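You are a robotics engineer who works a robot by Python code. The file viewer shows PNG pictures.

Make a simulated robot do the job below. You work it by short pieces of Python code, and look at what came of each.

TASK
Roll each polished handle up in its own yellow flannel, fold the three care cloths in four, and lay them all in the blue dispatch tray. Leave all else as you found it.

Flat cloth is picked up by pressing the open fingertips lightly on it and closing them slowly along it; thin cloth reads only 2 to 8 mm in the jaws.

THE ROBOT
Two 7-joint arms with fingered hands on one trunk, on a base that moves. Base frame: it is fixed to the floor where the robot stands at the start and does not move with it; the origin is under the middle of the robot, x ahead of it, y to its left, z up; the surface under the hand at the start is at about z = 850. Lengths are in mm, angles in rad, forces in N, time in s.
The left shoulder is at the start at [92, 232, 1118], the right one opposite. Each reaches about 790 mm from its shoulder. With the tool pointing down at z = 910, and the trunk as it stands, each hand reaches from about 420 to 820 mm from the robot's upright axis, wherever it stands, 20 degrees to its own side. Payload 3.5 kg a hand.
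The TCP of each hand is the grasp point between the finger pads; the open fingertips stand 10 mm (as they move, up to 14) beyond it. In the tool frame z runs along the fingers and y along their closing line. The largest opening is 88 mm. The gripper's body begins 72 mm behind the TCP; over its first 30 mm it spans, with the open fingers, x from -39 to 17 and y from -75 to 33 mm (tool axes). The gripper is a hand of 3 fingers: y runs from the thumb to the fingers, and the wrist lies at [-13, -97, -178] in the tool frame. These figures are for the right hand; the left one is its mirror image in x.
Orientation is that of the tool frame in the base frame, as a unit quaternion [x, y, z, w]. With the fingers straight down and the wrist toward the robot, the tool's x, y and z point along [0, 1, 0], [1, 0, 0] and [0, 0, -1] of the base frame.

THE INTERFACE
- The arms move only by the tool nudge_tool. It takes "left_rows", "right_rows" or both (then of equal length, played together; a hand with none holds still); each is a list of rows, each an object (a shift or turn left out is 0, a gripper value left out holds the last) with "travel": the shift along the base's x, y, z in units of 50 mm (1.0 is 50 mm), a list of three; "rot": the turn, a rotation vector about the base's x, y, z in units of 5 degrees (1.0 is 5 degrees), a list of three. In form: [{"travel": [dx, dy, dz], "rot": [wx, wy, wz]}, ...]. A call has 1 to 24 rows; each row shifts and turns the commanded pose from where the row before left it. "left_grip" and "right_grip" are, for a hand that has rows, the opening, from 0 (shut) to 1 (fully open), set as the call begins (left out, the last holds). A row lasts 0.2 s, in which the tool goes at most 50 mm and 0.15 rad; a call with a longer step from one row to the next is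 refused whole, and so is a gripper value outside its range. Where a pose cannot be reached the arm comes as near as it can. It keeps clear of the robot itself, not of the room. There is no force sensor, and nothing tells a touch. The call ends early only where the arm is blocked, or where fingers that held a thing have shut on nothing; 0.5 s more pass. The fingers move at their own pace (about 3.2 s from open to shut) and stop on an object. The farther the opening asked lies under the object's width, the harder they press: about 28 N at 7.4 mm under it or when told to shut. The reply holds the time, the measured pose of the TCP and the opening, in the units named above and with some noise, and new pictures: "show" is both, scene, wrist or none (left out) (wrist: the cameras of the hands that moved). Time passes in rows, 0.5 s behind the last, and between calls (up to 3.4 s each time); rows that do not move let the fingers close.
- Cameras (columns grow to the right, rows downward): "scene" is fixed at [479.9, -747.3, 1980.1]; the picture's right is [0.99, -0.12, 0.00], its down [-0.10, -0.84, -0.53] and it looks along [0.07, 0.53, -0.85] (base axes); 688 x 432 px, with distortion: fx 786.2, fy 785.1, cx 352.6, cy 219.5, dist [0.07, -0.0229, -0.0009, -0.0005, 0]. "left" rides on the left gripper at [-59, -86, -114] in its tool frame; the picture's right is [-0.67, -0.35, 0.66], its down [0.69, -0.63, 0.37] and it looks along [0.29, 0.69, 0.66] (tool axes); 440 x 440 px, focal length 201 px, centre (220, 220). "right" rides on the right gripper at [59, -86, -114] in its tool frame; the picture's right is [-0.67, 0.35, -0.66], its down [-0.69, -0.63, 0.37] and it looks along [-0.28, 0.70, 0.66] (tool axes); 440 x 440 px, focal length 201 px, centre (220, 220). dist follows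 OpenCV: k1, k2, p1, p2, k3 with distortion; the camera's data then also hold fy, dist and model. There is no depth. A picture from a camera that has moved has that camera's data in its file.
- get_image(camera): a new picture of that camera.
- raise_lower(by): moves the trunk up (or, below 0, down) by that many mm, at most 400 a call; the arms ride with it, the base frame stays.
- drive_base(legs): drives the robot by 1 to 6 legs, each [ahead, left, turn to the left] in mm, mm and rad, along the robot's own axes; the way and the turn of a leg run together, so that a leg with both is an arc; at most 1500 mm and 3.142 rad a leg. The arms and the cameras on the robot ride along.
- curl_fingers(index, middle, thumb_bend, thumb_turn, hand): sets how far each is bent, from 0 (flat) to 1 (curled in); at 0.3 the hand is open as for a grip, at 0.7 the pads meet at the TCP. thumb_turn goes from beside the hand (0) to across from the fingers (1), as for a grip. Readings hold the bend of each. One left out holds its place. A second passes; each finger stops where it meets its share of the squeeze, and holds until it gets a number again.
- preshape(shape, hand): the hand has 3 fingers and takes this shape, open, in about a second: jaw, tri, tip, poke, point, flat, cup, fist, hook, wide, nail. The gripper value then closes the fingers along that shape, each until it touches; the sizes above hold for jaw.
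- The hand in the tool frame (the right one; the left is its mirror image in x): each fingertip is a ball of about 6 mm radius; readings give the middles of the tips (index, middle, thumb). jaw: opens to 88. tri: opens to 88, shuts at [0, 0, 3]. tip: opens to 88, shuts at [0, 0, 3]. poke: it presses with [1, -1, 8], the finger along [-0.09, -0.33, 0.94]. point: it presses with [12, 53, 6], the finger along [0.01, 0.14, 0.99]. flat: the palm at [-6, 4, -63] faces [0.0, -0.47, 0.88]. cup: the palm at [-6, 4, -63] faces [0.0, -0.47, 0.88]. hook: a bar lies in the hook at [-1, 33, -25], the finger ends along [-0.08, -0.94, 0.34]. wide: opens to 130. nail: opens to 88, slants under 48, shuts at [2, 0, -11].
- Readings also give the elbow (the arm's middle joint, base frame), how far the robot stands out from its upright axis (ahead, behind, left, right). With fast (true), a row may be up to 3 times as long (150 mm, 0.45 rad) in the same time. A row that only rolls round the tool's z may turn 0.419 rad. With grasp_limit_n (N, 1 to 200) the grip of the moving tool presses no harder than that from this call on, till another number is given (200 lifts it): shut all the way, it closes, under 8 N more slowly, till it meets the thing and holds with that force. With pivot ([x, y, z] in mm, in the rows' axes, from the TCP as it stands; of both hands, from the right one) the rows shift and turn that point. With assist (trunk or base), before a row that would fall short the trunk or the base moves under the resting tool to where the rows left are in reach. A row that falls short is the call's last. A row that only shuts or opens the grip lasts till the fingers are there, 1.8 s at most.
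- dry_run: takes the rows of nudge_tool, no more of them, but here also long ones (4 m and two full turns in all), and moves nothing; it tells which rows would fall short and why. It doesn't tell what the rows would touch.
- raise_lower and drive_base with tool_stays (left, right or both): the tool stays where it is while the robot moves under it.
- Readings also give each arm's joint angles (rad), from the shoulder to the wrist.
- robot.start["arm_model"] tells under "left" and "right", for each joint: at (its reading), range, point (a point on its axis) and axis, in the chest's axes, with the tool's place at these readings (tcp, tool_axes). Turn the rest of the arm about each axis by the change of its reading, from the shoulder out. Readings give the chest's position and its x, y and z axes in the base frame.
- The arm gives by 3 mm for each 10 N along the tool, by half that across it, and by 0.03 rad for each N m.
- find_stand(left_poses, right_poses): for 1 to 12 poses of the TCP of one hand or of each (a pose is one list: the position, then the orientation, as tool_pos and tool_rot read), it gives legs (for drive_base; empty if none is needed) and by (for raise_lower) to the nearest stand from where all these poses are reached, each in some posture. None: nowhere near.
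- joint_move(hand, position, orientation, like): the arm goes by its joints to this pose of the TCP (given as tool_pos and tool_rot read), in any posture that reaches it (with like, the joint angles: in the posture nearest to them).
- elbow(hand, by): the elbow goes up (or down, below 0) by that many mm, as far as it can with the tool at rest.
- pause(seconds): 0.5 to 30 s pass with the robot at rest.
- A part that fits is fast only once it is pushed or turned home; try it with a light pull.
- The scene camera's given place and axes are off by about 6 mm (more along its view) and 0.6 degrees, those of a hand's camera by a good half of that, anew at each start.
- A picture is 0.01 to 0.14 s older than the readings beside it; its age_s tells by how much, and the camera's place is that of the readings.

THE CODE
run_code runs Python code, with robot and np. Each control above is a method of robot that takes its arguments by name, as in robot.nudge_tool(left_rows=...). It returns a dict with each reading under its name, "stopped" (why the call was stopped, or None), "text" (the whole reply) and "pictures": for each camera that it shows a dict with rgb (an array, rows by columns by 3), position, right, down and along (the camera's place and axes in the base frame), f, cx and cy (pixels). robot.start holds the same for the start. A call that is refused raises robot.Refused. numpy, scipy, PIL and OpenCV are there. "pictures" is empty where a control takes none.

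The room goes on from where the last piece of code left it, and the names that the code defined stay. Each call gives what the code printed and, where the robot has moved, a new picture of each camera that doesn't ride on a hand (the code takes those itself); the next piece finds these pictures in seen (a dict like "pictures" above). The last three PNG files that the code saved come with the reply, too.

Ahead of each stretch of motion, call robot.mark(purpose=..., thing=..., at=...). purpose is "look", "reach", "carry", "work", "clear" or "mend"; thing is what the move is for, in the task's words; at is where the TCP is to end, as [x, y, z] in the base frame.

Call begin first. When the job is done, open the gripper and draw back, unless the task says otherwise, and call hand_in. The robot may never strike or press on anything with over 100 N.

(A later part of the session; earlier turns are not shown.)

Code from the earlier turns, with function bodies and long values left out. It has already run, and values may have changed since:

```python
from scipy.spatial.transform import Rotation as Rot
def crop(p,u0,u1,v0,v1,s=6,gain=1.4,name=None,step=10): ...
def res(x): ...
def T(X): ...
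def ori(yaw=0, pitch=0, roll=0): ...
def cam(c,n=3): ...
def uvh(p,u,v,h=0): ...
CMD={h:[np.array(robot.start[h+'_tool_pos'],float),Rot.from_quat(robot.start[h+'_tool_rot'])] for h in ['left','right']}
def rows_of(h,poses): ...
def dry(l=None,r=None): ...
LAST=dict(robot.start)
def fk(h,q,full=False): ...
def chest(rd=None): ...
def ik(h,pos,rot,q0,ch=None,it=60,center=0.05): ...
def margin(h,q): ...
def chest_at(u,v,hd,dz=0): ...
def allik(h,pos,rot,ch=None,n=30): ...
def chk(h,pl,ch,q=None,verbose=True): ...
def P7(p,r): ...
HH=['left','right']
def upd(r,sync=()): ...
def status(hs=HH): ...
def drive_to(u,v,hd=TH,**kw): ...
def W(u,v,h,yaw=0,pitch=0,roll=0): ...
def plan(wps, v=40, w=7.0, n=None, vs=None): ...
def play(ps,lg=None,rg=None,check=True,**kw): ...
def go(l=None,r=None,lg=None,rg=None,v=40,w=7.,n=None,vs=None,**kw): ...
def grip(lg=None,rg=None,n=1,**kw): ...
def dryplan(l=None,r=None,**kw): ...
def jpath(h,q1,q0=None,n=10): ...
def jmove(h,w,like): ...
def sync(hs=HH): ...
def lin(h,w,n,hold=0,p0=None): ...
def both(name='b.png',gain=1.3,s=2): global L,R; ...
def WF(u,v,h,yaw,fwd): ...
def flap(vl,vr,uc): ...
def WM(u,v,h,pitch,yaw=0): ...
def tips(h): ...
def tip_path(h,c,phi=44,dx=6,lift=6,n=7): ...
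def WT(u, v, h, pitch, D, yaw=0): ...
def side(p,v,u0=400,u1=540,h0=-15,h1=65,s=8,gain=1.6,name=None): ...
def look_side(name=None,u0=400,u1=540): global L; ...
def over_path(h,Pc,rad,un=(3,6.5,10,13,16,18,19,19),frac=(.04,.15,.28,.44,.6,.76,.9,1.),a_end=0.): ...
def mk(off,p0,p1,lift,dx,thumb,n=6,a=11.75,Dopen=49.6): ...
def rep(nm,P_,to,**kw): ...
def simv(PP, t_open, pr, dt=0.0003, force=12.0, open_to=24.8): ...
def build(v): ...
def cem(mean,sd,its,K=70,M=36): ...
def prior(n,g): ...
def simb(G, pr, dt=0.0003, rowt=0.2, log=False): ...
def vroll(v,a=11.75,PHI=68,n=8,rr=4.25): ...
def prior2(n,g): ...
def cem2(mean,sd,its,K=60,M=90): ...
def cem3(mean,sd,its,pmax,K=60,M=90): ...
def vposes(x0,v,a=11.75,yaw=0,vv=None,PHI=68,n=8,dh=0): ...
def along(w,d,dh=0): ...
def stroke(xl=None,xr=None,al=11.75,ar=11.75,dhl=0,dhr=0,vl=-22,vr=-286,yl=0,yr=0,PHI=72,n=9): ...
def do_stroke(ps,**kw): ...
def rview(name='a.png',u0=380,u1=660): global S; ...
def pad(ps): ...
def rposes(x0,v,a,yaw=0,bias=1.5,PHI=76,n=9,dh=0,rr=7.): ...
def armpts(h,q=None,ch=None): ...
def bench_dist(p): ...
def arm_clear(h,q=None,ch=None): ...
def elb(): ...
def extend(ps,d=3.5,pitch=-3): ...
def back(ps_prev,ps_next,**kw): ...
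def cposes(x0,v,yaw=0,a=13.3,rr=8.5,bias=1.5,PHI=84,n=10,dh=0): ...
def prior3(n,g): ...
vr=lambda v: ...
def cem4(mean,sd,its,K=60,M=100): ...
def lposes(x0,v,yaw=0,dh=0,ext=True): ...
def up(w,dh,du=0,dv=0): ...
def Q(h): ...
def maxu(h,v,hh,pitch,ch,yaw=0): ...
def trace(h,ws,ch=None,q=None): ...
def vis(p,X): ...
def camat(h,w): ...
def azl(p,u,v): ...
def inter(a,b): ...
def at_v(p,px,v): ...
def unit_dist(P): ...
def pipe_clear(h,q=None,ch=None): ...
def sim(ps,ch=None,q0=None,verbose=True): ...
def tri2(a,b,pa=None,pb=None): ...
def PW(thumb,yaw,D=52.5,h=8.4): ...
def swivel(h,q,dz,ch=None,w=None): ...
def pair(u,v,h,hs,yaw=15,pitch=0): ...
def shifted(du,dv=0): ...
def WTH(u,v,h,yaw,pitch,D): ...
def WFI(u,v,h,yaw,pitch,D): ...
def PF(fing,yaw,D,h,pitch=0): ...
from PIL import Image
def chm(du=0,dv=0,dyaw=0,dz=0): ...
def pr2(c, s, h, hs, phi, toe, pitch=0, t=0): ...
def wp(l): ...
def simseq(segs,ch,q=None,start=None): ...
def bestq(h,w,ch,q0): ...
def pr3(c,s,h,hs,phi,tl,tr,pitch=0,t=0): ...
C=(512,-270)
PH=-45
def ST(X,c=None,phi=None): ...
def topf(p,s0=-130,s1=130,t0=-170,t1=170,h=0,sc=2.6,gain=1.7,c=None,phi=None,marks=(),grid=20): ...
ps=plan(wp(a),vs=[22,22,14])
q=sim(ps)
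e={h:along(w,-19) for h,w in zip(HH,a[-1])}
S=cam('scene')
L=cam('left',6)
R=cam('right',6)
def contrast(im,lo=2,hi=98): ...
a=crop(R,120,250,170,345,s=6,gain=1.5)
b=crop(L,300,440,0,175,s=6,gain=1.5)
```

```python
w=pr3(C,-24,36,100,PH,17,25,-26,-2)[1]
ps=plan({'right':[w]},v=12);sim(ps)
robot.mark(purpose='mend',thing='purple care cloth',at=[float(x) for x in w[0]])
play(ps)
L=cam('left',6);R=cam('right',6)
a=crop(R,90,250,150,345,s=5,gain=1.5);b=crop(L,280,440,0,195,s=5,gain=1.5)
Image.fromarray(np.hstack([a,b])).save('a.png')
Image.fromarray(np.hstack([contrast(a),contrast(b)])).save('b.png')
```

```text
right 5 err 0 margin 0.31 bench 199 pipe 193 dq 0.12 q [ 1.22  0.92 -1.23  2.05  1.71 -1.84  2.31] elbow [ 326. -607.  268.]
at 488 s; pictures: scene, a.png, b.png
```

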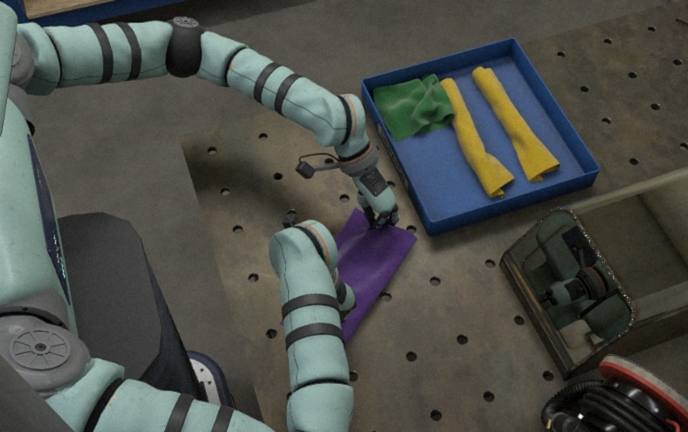

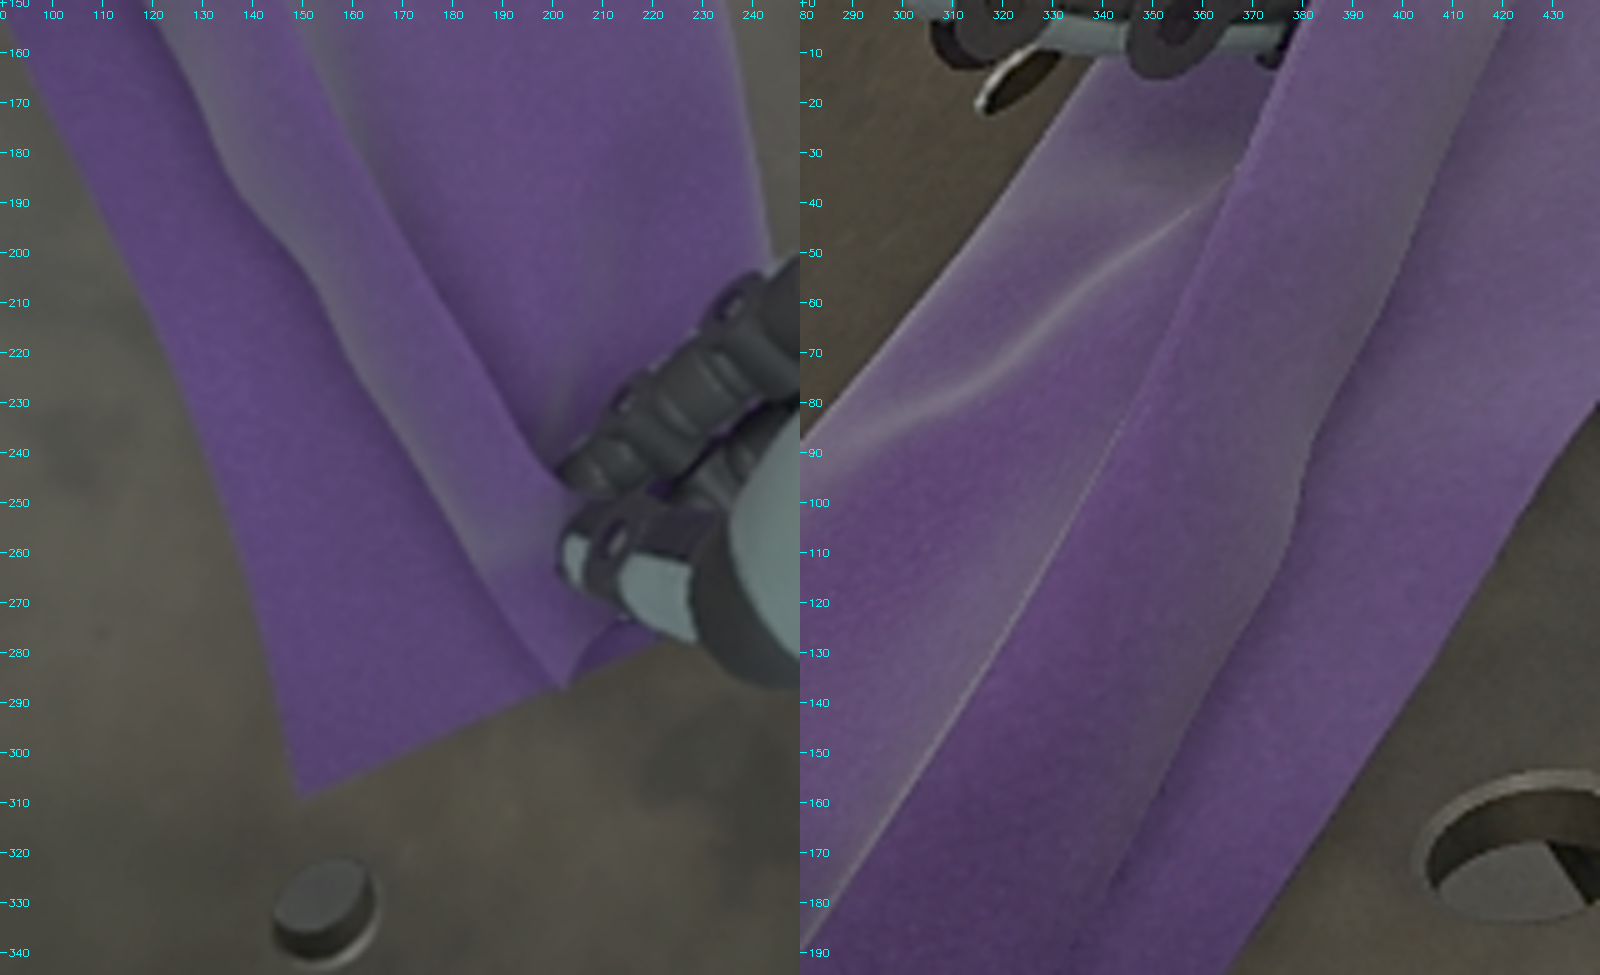

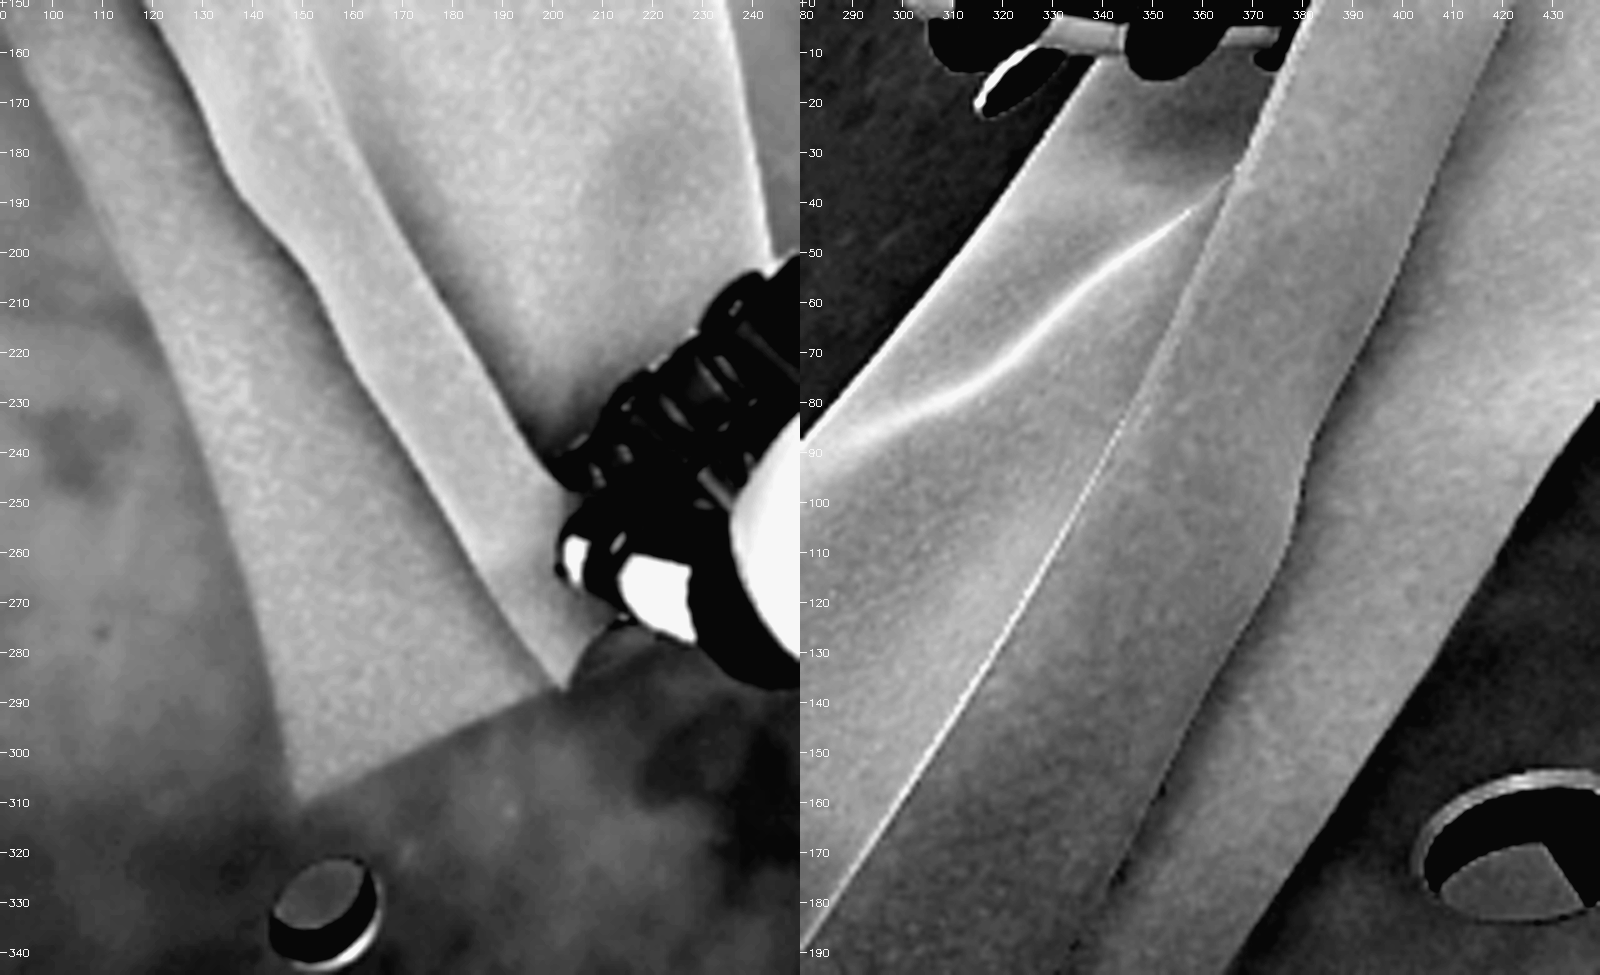

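```python
w1=pr3(C,-17,15,100,PH,17,25,-21,-2)[1];w2=pr3(C,-14,11,100,PH,17,24,0,-2)[1]
robot.mark(purpose='work',thing='purple care cloth',at=[float(x) for x in w2[0]])
go(r=[w1,w2],vs=[10,10])
R=cam('right',4);a0=contrast(crop(R,90,250,150,345,s=5,gain=1.5))
e={h:along(tuple(CMD[h]),-18,-0.3) for h in HH}
play({h:lin(h,e[h],7,1) for h in HH},lg=40,rg=40,grasp_limit_n=200)
status()
L=cam('left',6);R=cam('right',6)
a=np.hstack([topf(L,h=3,s0=-100,s1=100),topf(R,h=3,s0=-100,s1=100)])
Image.fromarray(np.vstack([a,np.stack([contrast(a)]*3,-1)])).save('a.png')
Image.fromarray(a0).save('b.png')
```

```text
left uvh [ 562.1 -174.7   12.5] err [-0.2 -0.5  1.8] rot err [-0.1  0.1 -0.2] gap 39.4 bend [0.52, 0.52, 0.53, 1.0] 
     tips [[570.5, -199.2, 9.2], [581.9, -192.5, 7.9], [549.2, -150.5, 9.0]] q [1.107, 0.613, -1.007, 1.45, 1.534, -1.089, 0.136]
right uvh [ 413.5 -325.2   12.2] err [0.4 0.6 1.5] rot err [-0. -0.  0.] gap 39.4 bend [0.52, 0.52, 0.52, 1.0] 
     tips [[439.7, -330.0, 9.2], [434.3, -343.0, 9.1], [387.7, -316.3, 8.6]] q [1.178, 0.812, -1.435, 2.264, 1.333, -2.218, 2.843]
at 492 s; pictures: scene, a.png, b.png
```

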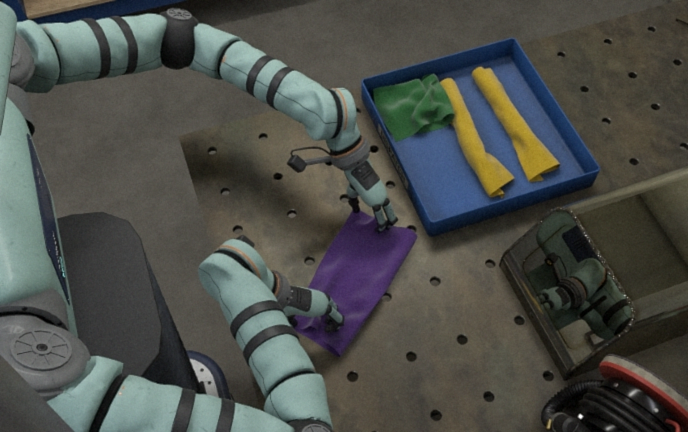

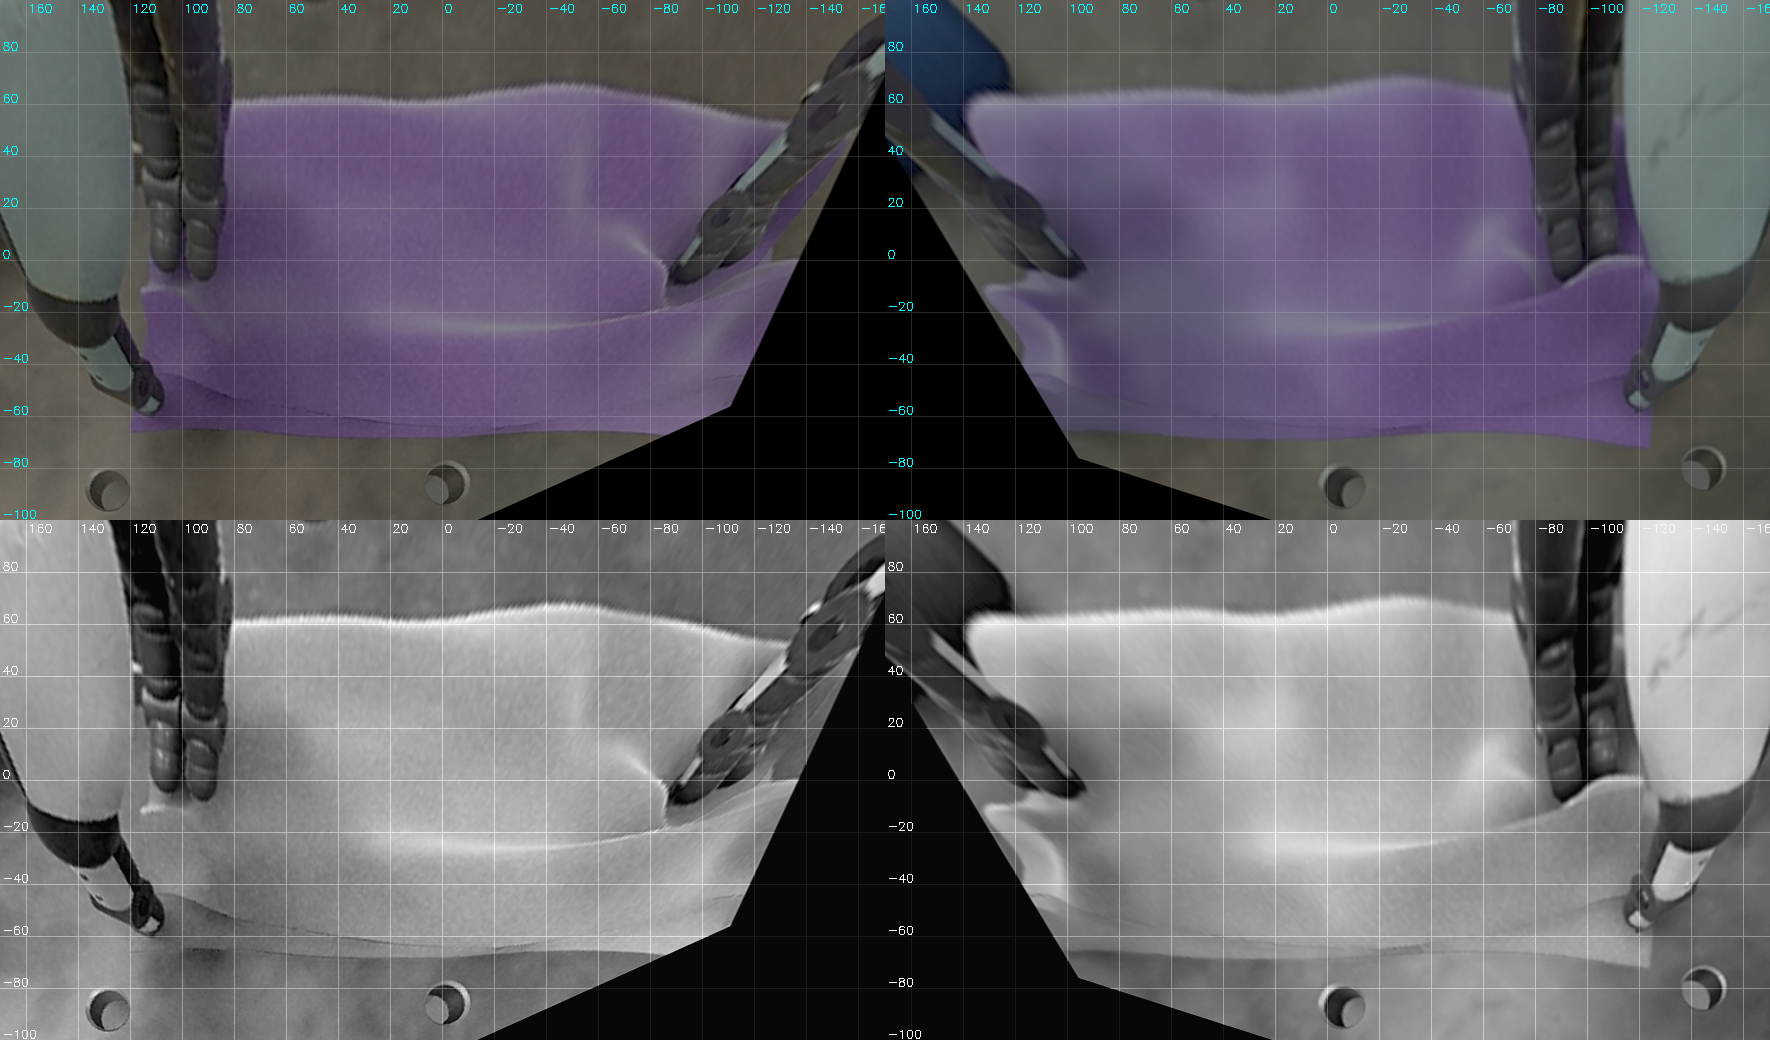

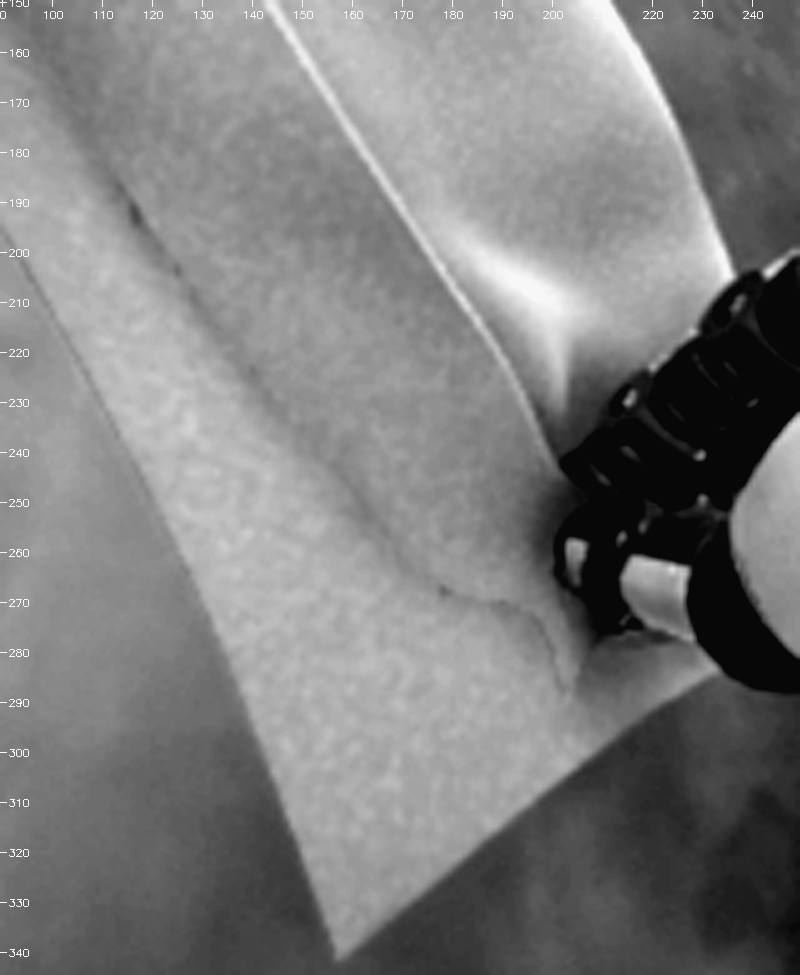

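```python
def at_st(s,t,c=None,phi=None):
    c=np.array(C if c is None else c,float);phi=PH if phi is None else phi
    f=np.array([np.cos(np.radians(phi)),np.sin(np.radians(phi))]);n=np.array([-f[1],f[0]]);return c+s*f+t*n
C2=at_st(-3,-2)
for hs,tl,tr in [(43,25,25),(43,20,20),(43,22,15),(43,15,15),(43,10,10)]:
    a=[(up(CMD['left'],35),up(CMD['right'],35)),pr3(C2,0,70,72,0,26,26),pr3(C2,0,55,hs,45,tl,tr),pr3(C2,0,10,hs,45,tl,tr)]
    ps=plan(wp(a),v=40,w=8)
    if hs==43 and tl==25: sim(ps)
    d=robot.dry_run(left_rows=rows_of('left',ps['left']),right_rows=rows_of('right',ps['right']))['text']
    print(hs,tl,tr,len(ps['left']),d.split('\n')[0][:300])
```

```text
left 19 err 0 margin 0.27 bench 188 pipe 541 dq 0.23 q [ 1.28  0.28 -1.32  1.64  1.33 -2.19  2.66] elbow [362.  26. 209.]
right 19 err 0 margin 0.13 bench 188 pipe 152 dq 0.27 q [ 1.13  0.86 -1.15  1.55  1.8  -0.95 -0.19] elbow [ 322. -599.  239.]
43 25 25 19 every row is in reach
43 20 20 20 every row is in reach
43 22 15 20 every row is in reach
43 15 15 21 every row is in reach
43 10 10 22 every row is in reach
at 492 s; pictures: scene
```

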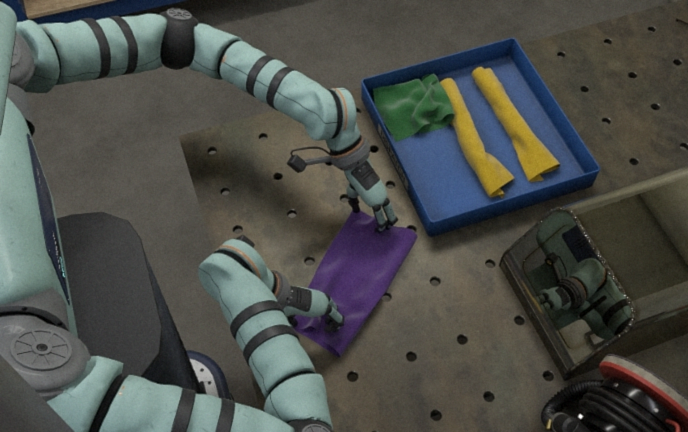

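```python
def rl(ws,d):
    # roll the hands outward (tops apart) about their closing lines
    return tuple((w[0],w[1]*Rot.from_euler('y',sg*d,degrees=True)) for w,sg in zip(ws,(1,-1)))
t_=rl(pr3(C2,0,50,47,45,26,26),4)
print([ST(T(w[0]+w[1].apply([x,-86,-114]))) for w,x in zip(t_,(-59,59))],[ST(T(w[0]+w[1].apply([x,-86,-114]))) for w,x in zip(pr3(C2,0,50,47,45,26,26),(-59,59))])
```

```text
[array([ -27.7, -108.6,  159.6]), array([  21.7, -108.6,  159.6])] [array([ -34.7, -105.2,  164. ]), array([  28.7, -105.2,  164. ])]
at 492 s; pictures: none, as the robot has not moved
```

```python
def rl(ws,d):
    return tuple((w[0],w[1]*Rot.from_euler('y',sg*d,degrees=True)) for w,sg in zip(ws,(-1,1)))
a=[(up(CMD['left'],32),up(CMD['right'],32)),rl(pr3(C2,0,66,74,0,26,26),2),rl(pr3(C2,0,48,47,45,26,26),3)]
ps=plan(wp(a),v=40,w=8);sim(ps)
robot.mark(purpose='reach',thing='purple care cloth',at=[float(x) for x in a[-1][0][0]])
play(ps)
status()
L=cam('left',6);R=cam('right',6);S=cam('scene',4)
a=np.hstack([topf(L,h=3,s0=-100,s1=100),topf(R,h=3,s0=-100,s1=100)])
Image.fromarray(np.vstack([a,np.hstack([topf(S,h=3,s0=-100,s1=100),np.stack([contrast(topf(L,h=3,s0=-100,s1=100))]*3,-1)])])).save('a.png')
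both('b.png',gain=1.7)
```

```text
left 17 err 0 margin 0.32 bench 203 pipe 554 dq 0.22 q [ 1.24  0.31 -1.2   1.75  1.37 -2.32  2.69] elbow [360.  39. 205.]
right 17 err 0 margin 0.14 bench 209 pipe 149 dq 0.28 q [ 1.2   0.89 -1.14  1.54  1.97 -1.04 -0.2 ] elbow [ 328. -601.  260.]
left uvh [ 474.8 -236.8   50. ] err [-0.4 -0.7  2. ] rot err [-0.2 -0.2 -0.1] gap 39.4 bend [0.52, 0.52, 0.53, 1.0] 
     tips [[500.4, -232.4, 47.0], [495.6, -220.1, 44.9], [449.0, -245.9, 46.5]] q [1.222, 0.311, -1.176, 1.777, 1.381, -2.368, 2.702]
right uvh [ 542.3 -302.4   49.6] err [0.6 0.2 1.6] rot err [0.  0.2 0.2] gap 39.4 bend [0.52, 0.52, 0.52, 1.0] 
     tips [[545.9, -276.0, 46.9], [559.1, -280.8, 46.0], [534.2, -328.4, 46.0]] q [1.183, 0.883, -1.105, 1.557, 1.955, -1.075, -0.173]
at 496 s; pictures: scene, a.png, b.png
```

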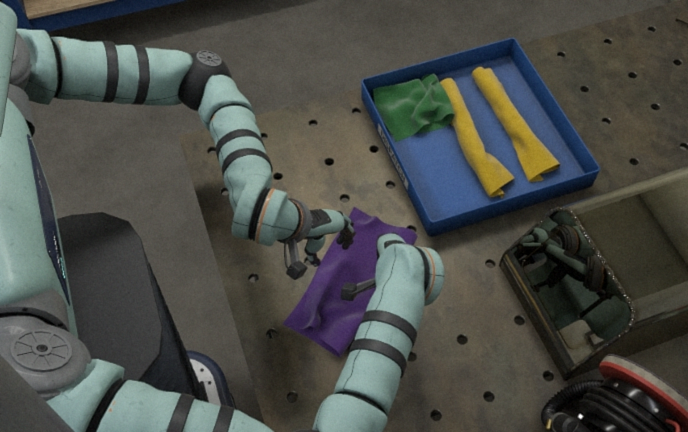

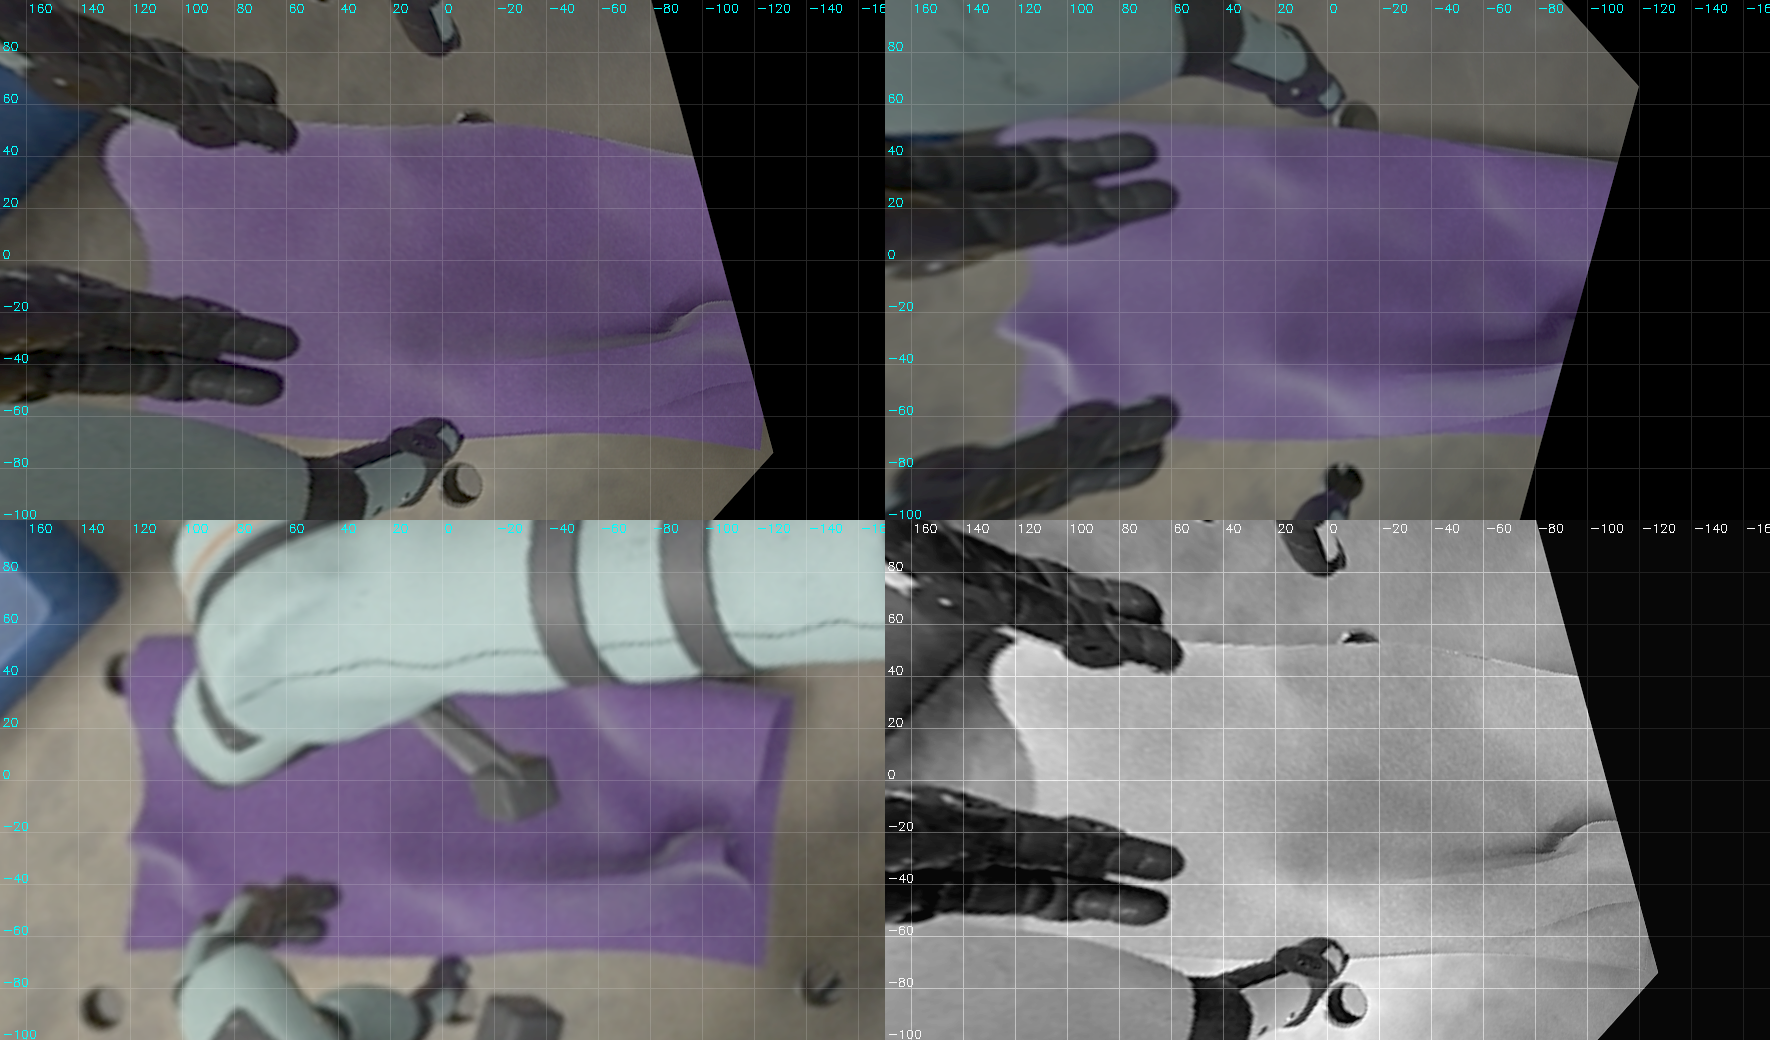

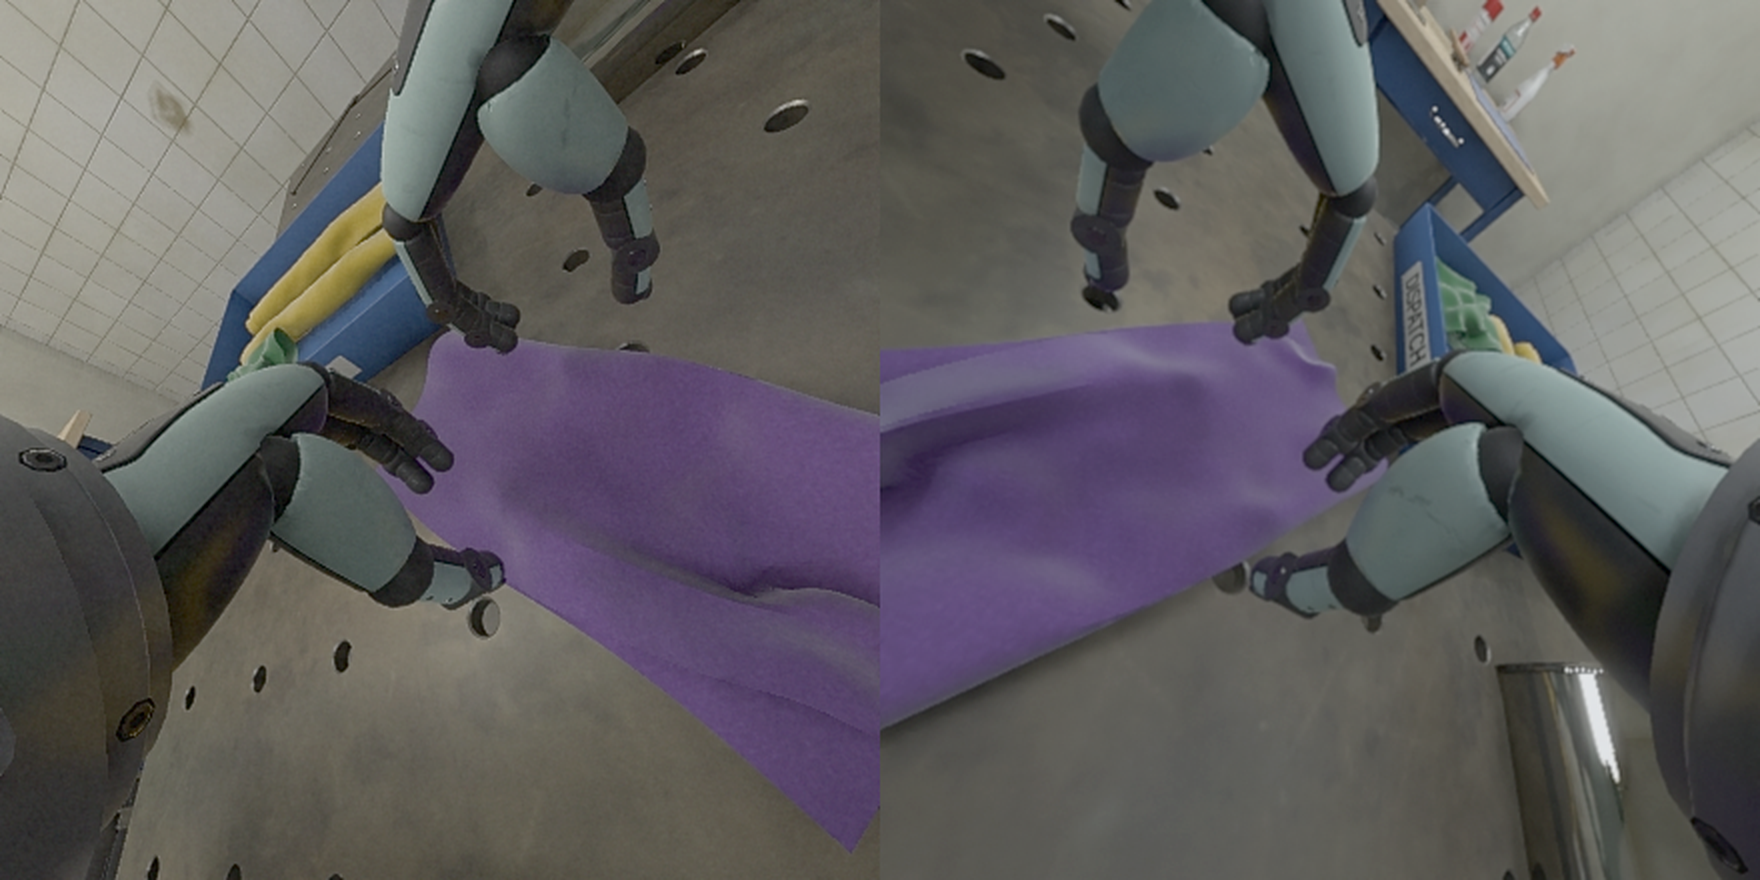

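```python
C2=at_st(-7.5,-5)
p0=rl(pr3(C2,0,9.3,41,45,24,24),3);p1=rl(pr3(C2,0,9.3,38.5,45,25,25),3)
for w in p0: print([ST(T(w[0]+w[1].apply([0,y,3]))) for y in (-26,26)])
robot.mark(purpose='reach',thing='purple care cloth',at=[float(x) for x in p0[0][0]])
play(plan(wp([(up(p0[0],14),up(p0[1],14)),p0]),vs=[20,10]))
status()
both('a.png',gain=1.7)
play({h:lin(h,w,7,2) for h,w in zip(HH,p1)},lg=0,rg=0,grasp_limit_n=20)
status()
both('b.png',gain=1.7)
```

```text
[array([-58.9, -28.8,   6.3]), array([-37.8,  18.7,   6.3])]
[array([ 43.9, -28.8,   6.3]), array([22.8, 18.7,  6.3])]
left uvh [ 473.5 -239.9   11.3] err [-0.6 -0.6  2. ] rot err [-0.  -0.1 -0.3] gap 39.5 bend [0.52, 0.52, 0.53, 1.0] 
     tips [[498.9, -234.7, 8.3], [493.7, -222.6, 6.2], [448.0, -249.8, 7.8]] q [1.169, 0.274, -1.23, 1.703, 1.258, -2.278, 2.679]
right uvh [ 532.1 -297.1   10.9] err [-0.   0.2  1.6] rot err [0.1 0.3 0.4] gap 39.4 bend [0.52, 0.52, 0.52, 1.0] 
     tips [[536.6, -270.9, 8.2], [549.6, -276.1, 7.3], [523.1, -322.9, 7.3]] q [1.117, 0.853, -1.129, 1.564, 1.841, -0.99, -0.152]
left uvh [ 475.5 -242.    12.3] err [-0.4 -1.   3. ] rot err [ 0.  -0.   0.2] gap 0.0 bend [0.69, 0.71, 0.7, 1.0] 
     tips [[480.8, -246.8, 8.9], [473.0, -232.8, 8.8], [468.2, -244.6, 8.3]] q [1.176, 0.271, -1.227, 1.689, 1.25, -2.258, 2.655]
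right uvh [ 530.8 -295.    12.9] err [0.4 0.4 3.6] rot err [ 0.3  0.2 -0.1] gap 0.0 bend [0.65, 0.7, 0.32, 1.0] 
     tips [[527.1, -287.5, 8.8], [542.2, -293.3, 7.4], [528.1, -301.8, 9.5]] q [1.119, 0.85, -1.127, 1.562, 1.85, -0.995, -0.159]
at 500 s; pictures: scene, a.png, b.png
```

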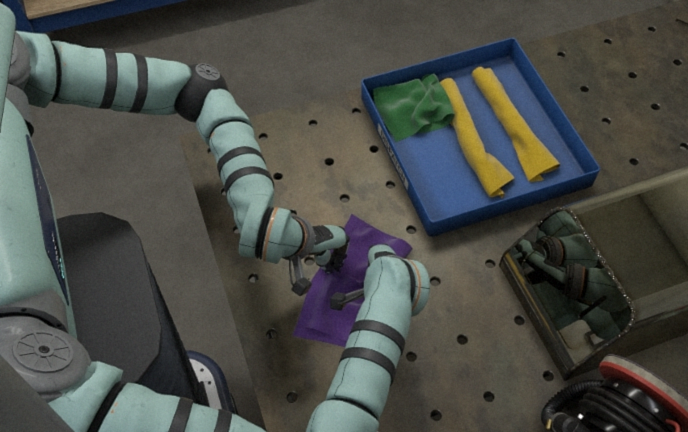

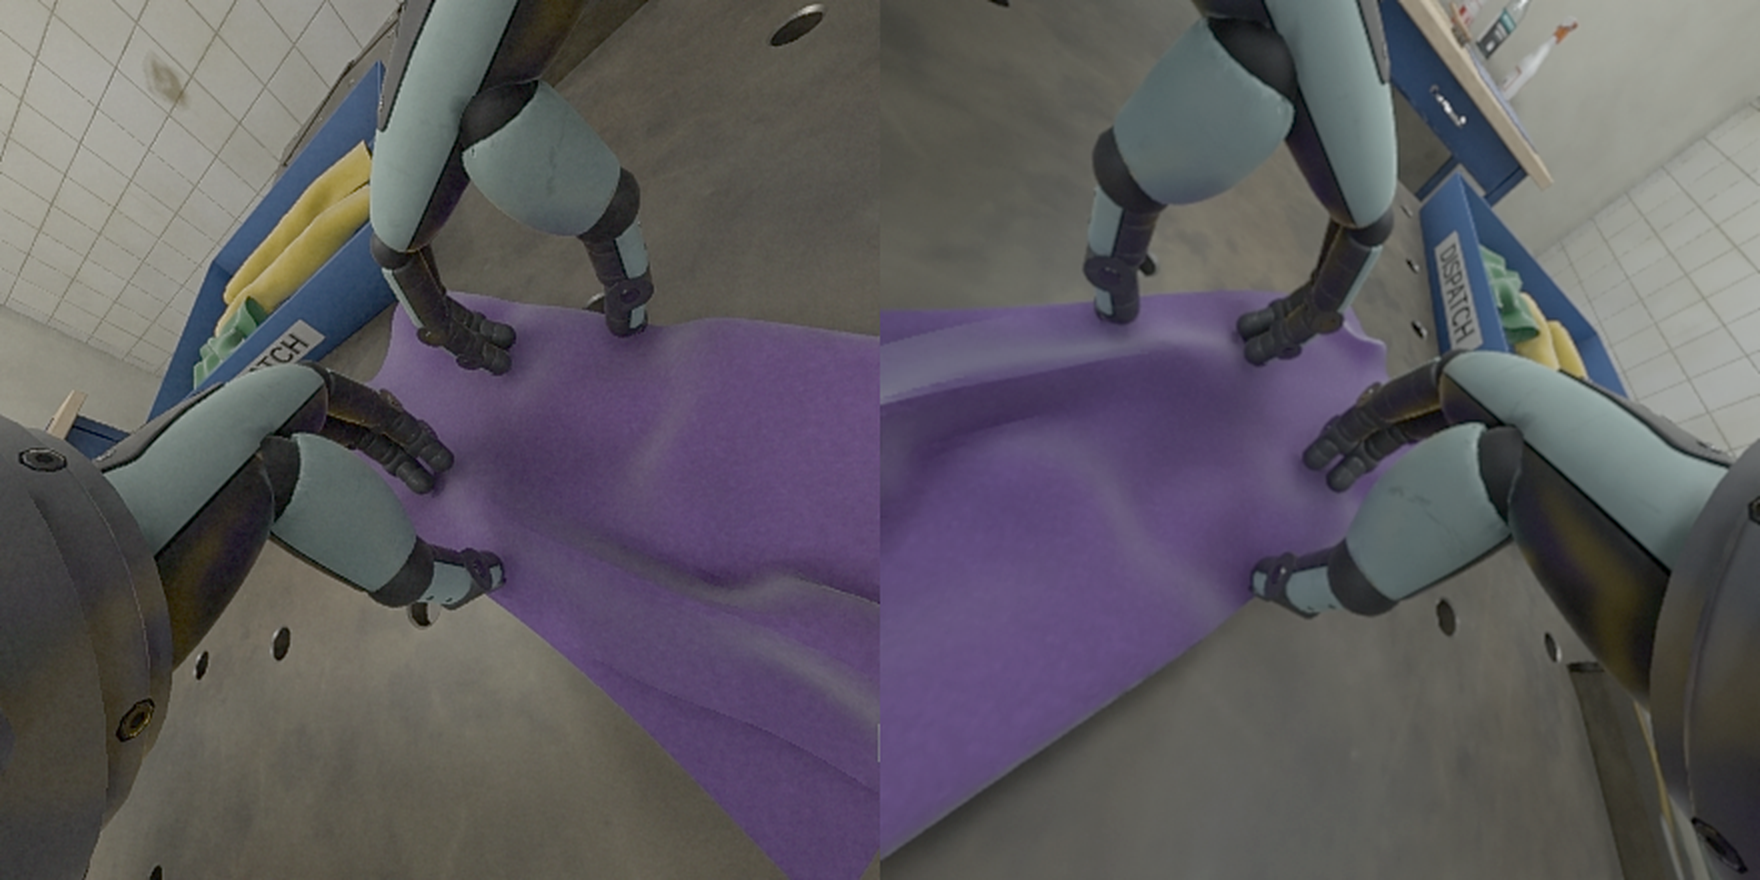

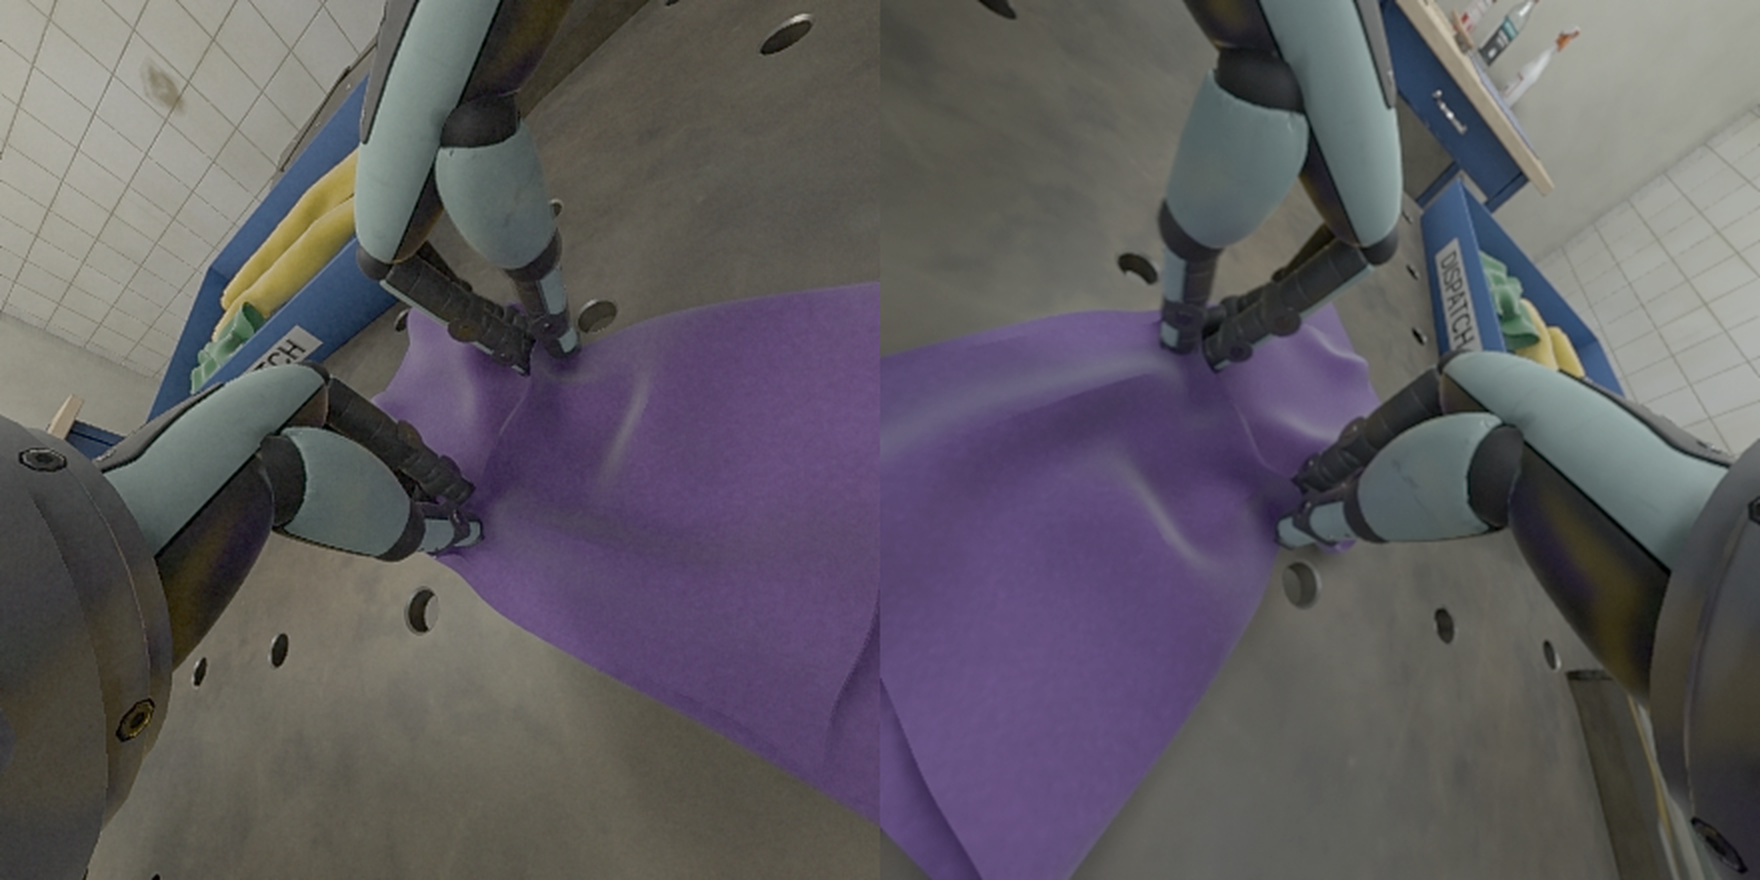

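```python
L=cam('left',6);R=cam('right',6);S=cam('scene',6)
a=np.hstack([topf(L,h=3,s0=-100,s1=100),topf(R,h=3,s0=-100,s1=100)]);b=topf(S,h=3,s0=-100,s1=100)
Image.fromarray(np.vstack([a,np.hstack([b,np.stack([contrast(b)]*3,-1)])])).save('a.png')
print(LAST['right_fingertips'],LAST['left_fingertips'])
a=crop(L,220,330,130,230,s=8,gain=1.9);b=crop(R,110,220,130,230,s=8,gain=1.9)
Image.fromarray(np.hstack([a,b])).save('b.png')
```

```text
[[5.8, 5.8, 4.5], [-10.4, 5.5, 4.9], [0.0, -7.3, 3.4]] [[-6.2, 3.3, 3.7], [9.6, 0.8, 3.0], [0.3, -7.8, 4.0]]
at 500 s; pictures: a.png, b.png
```

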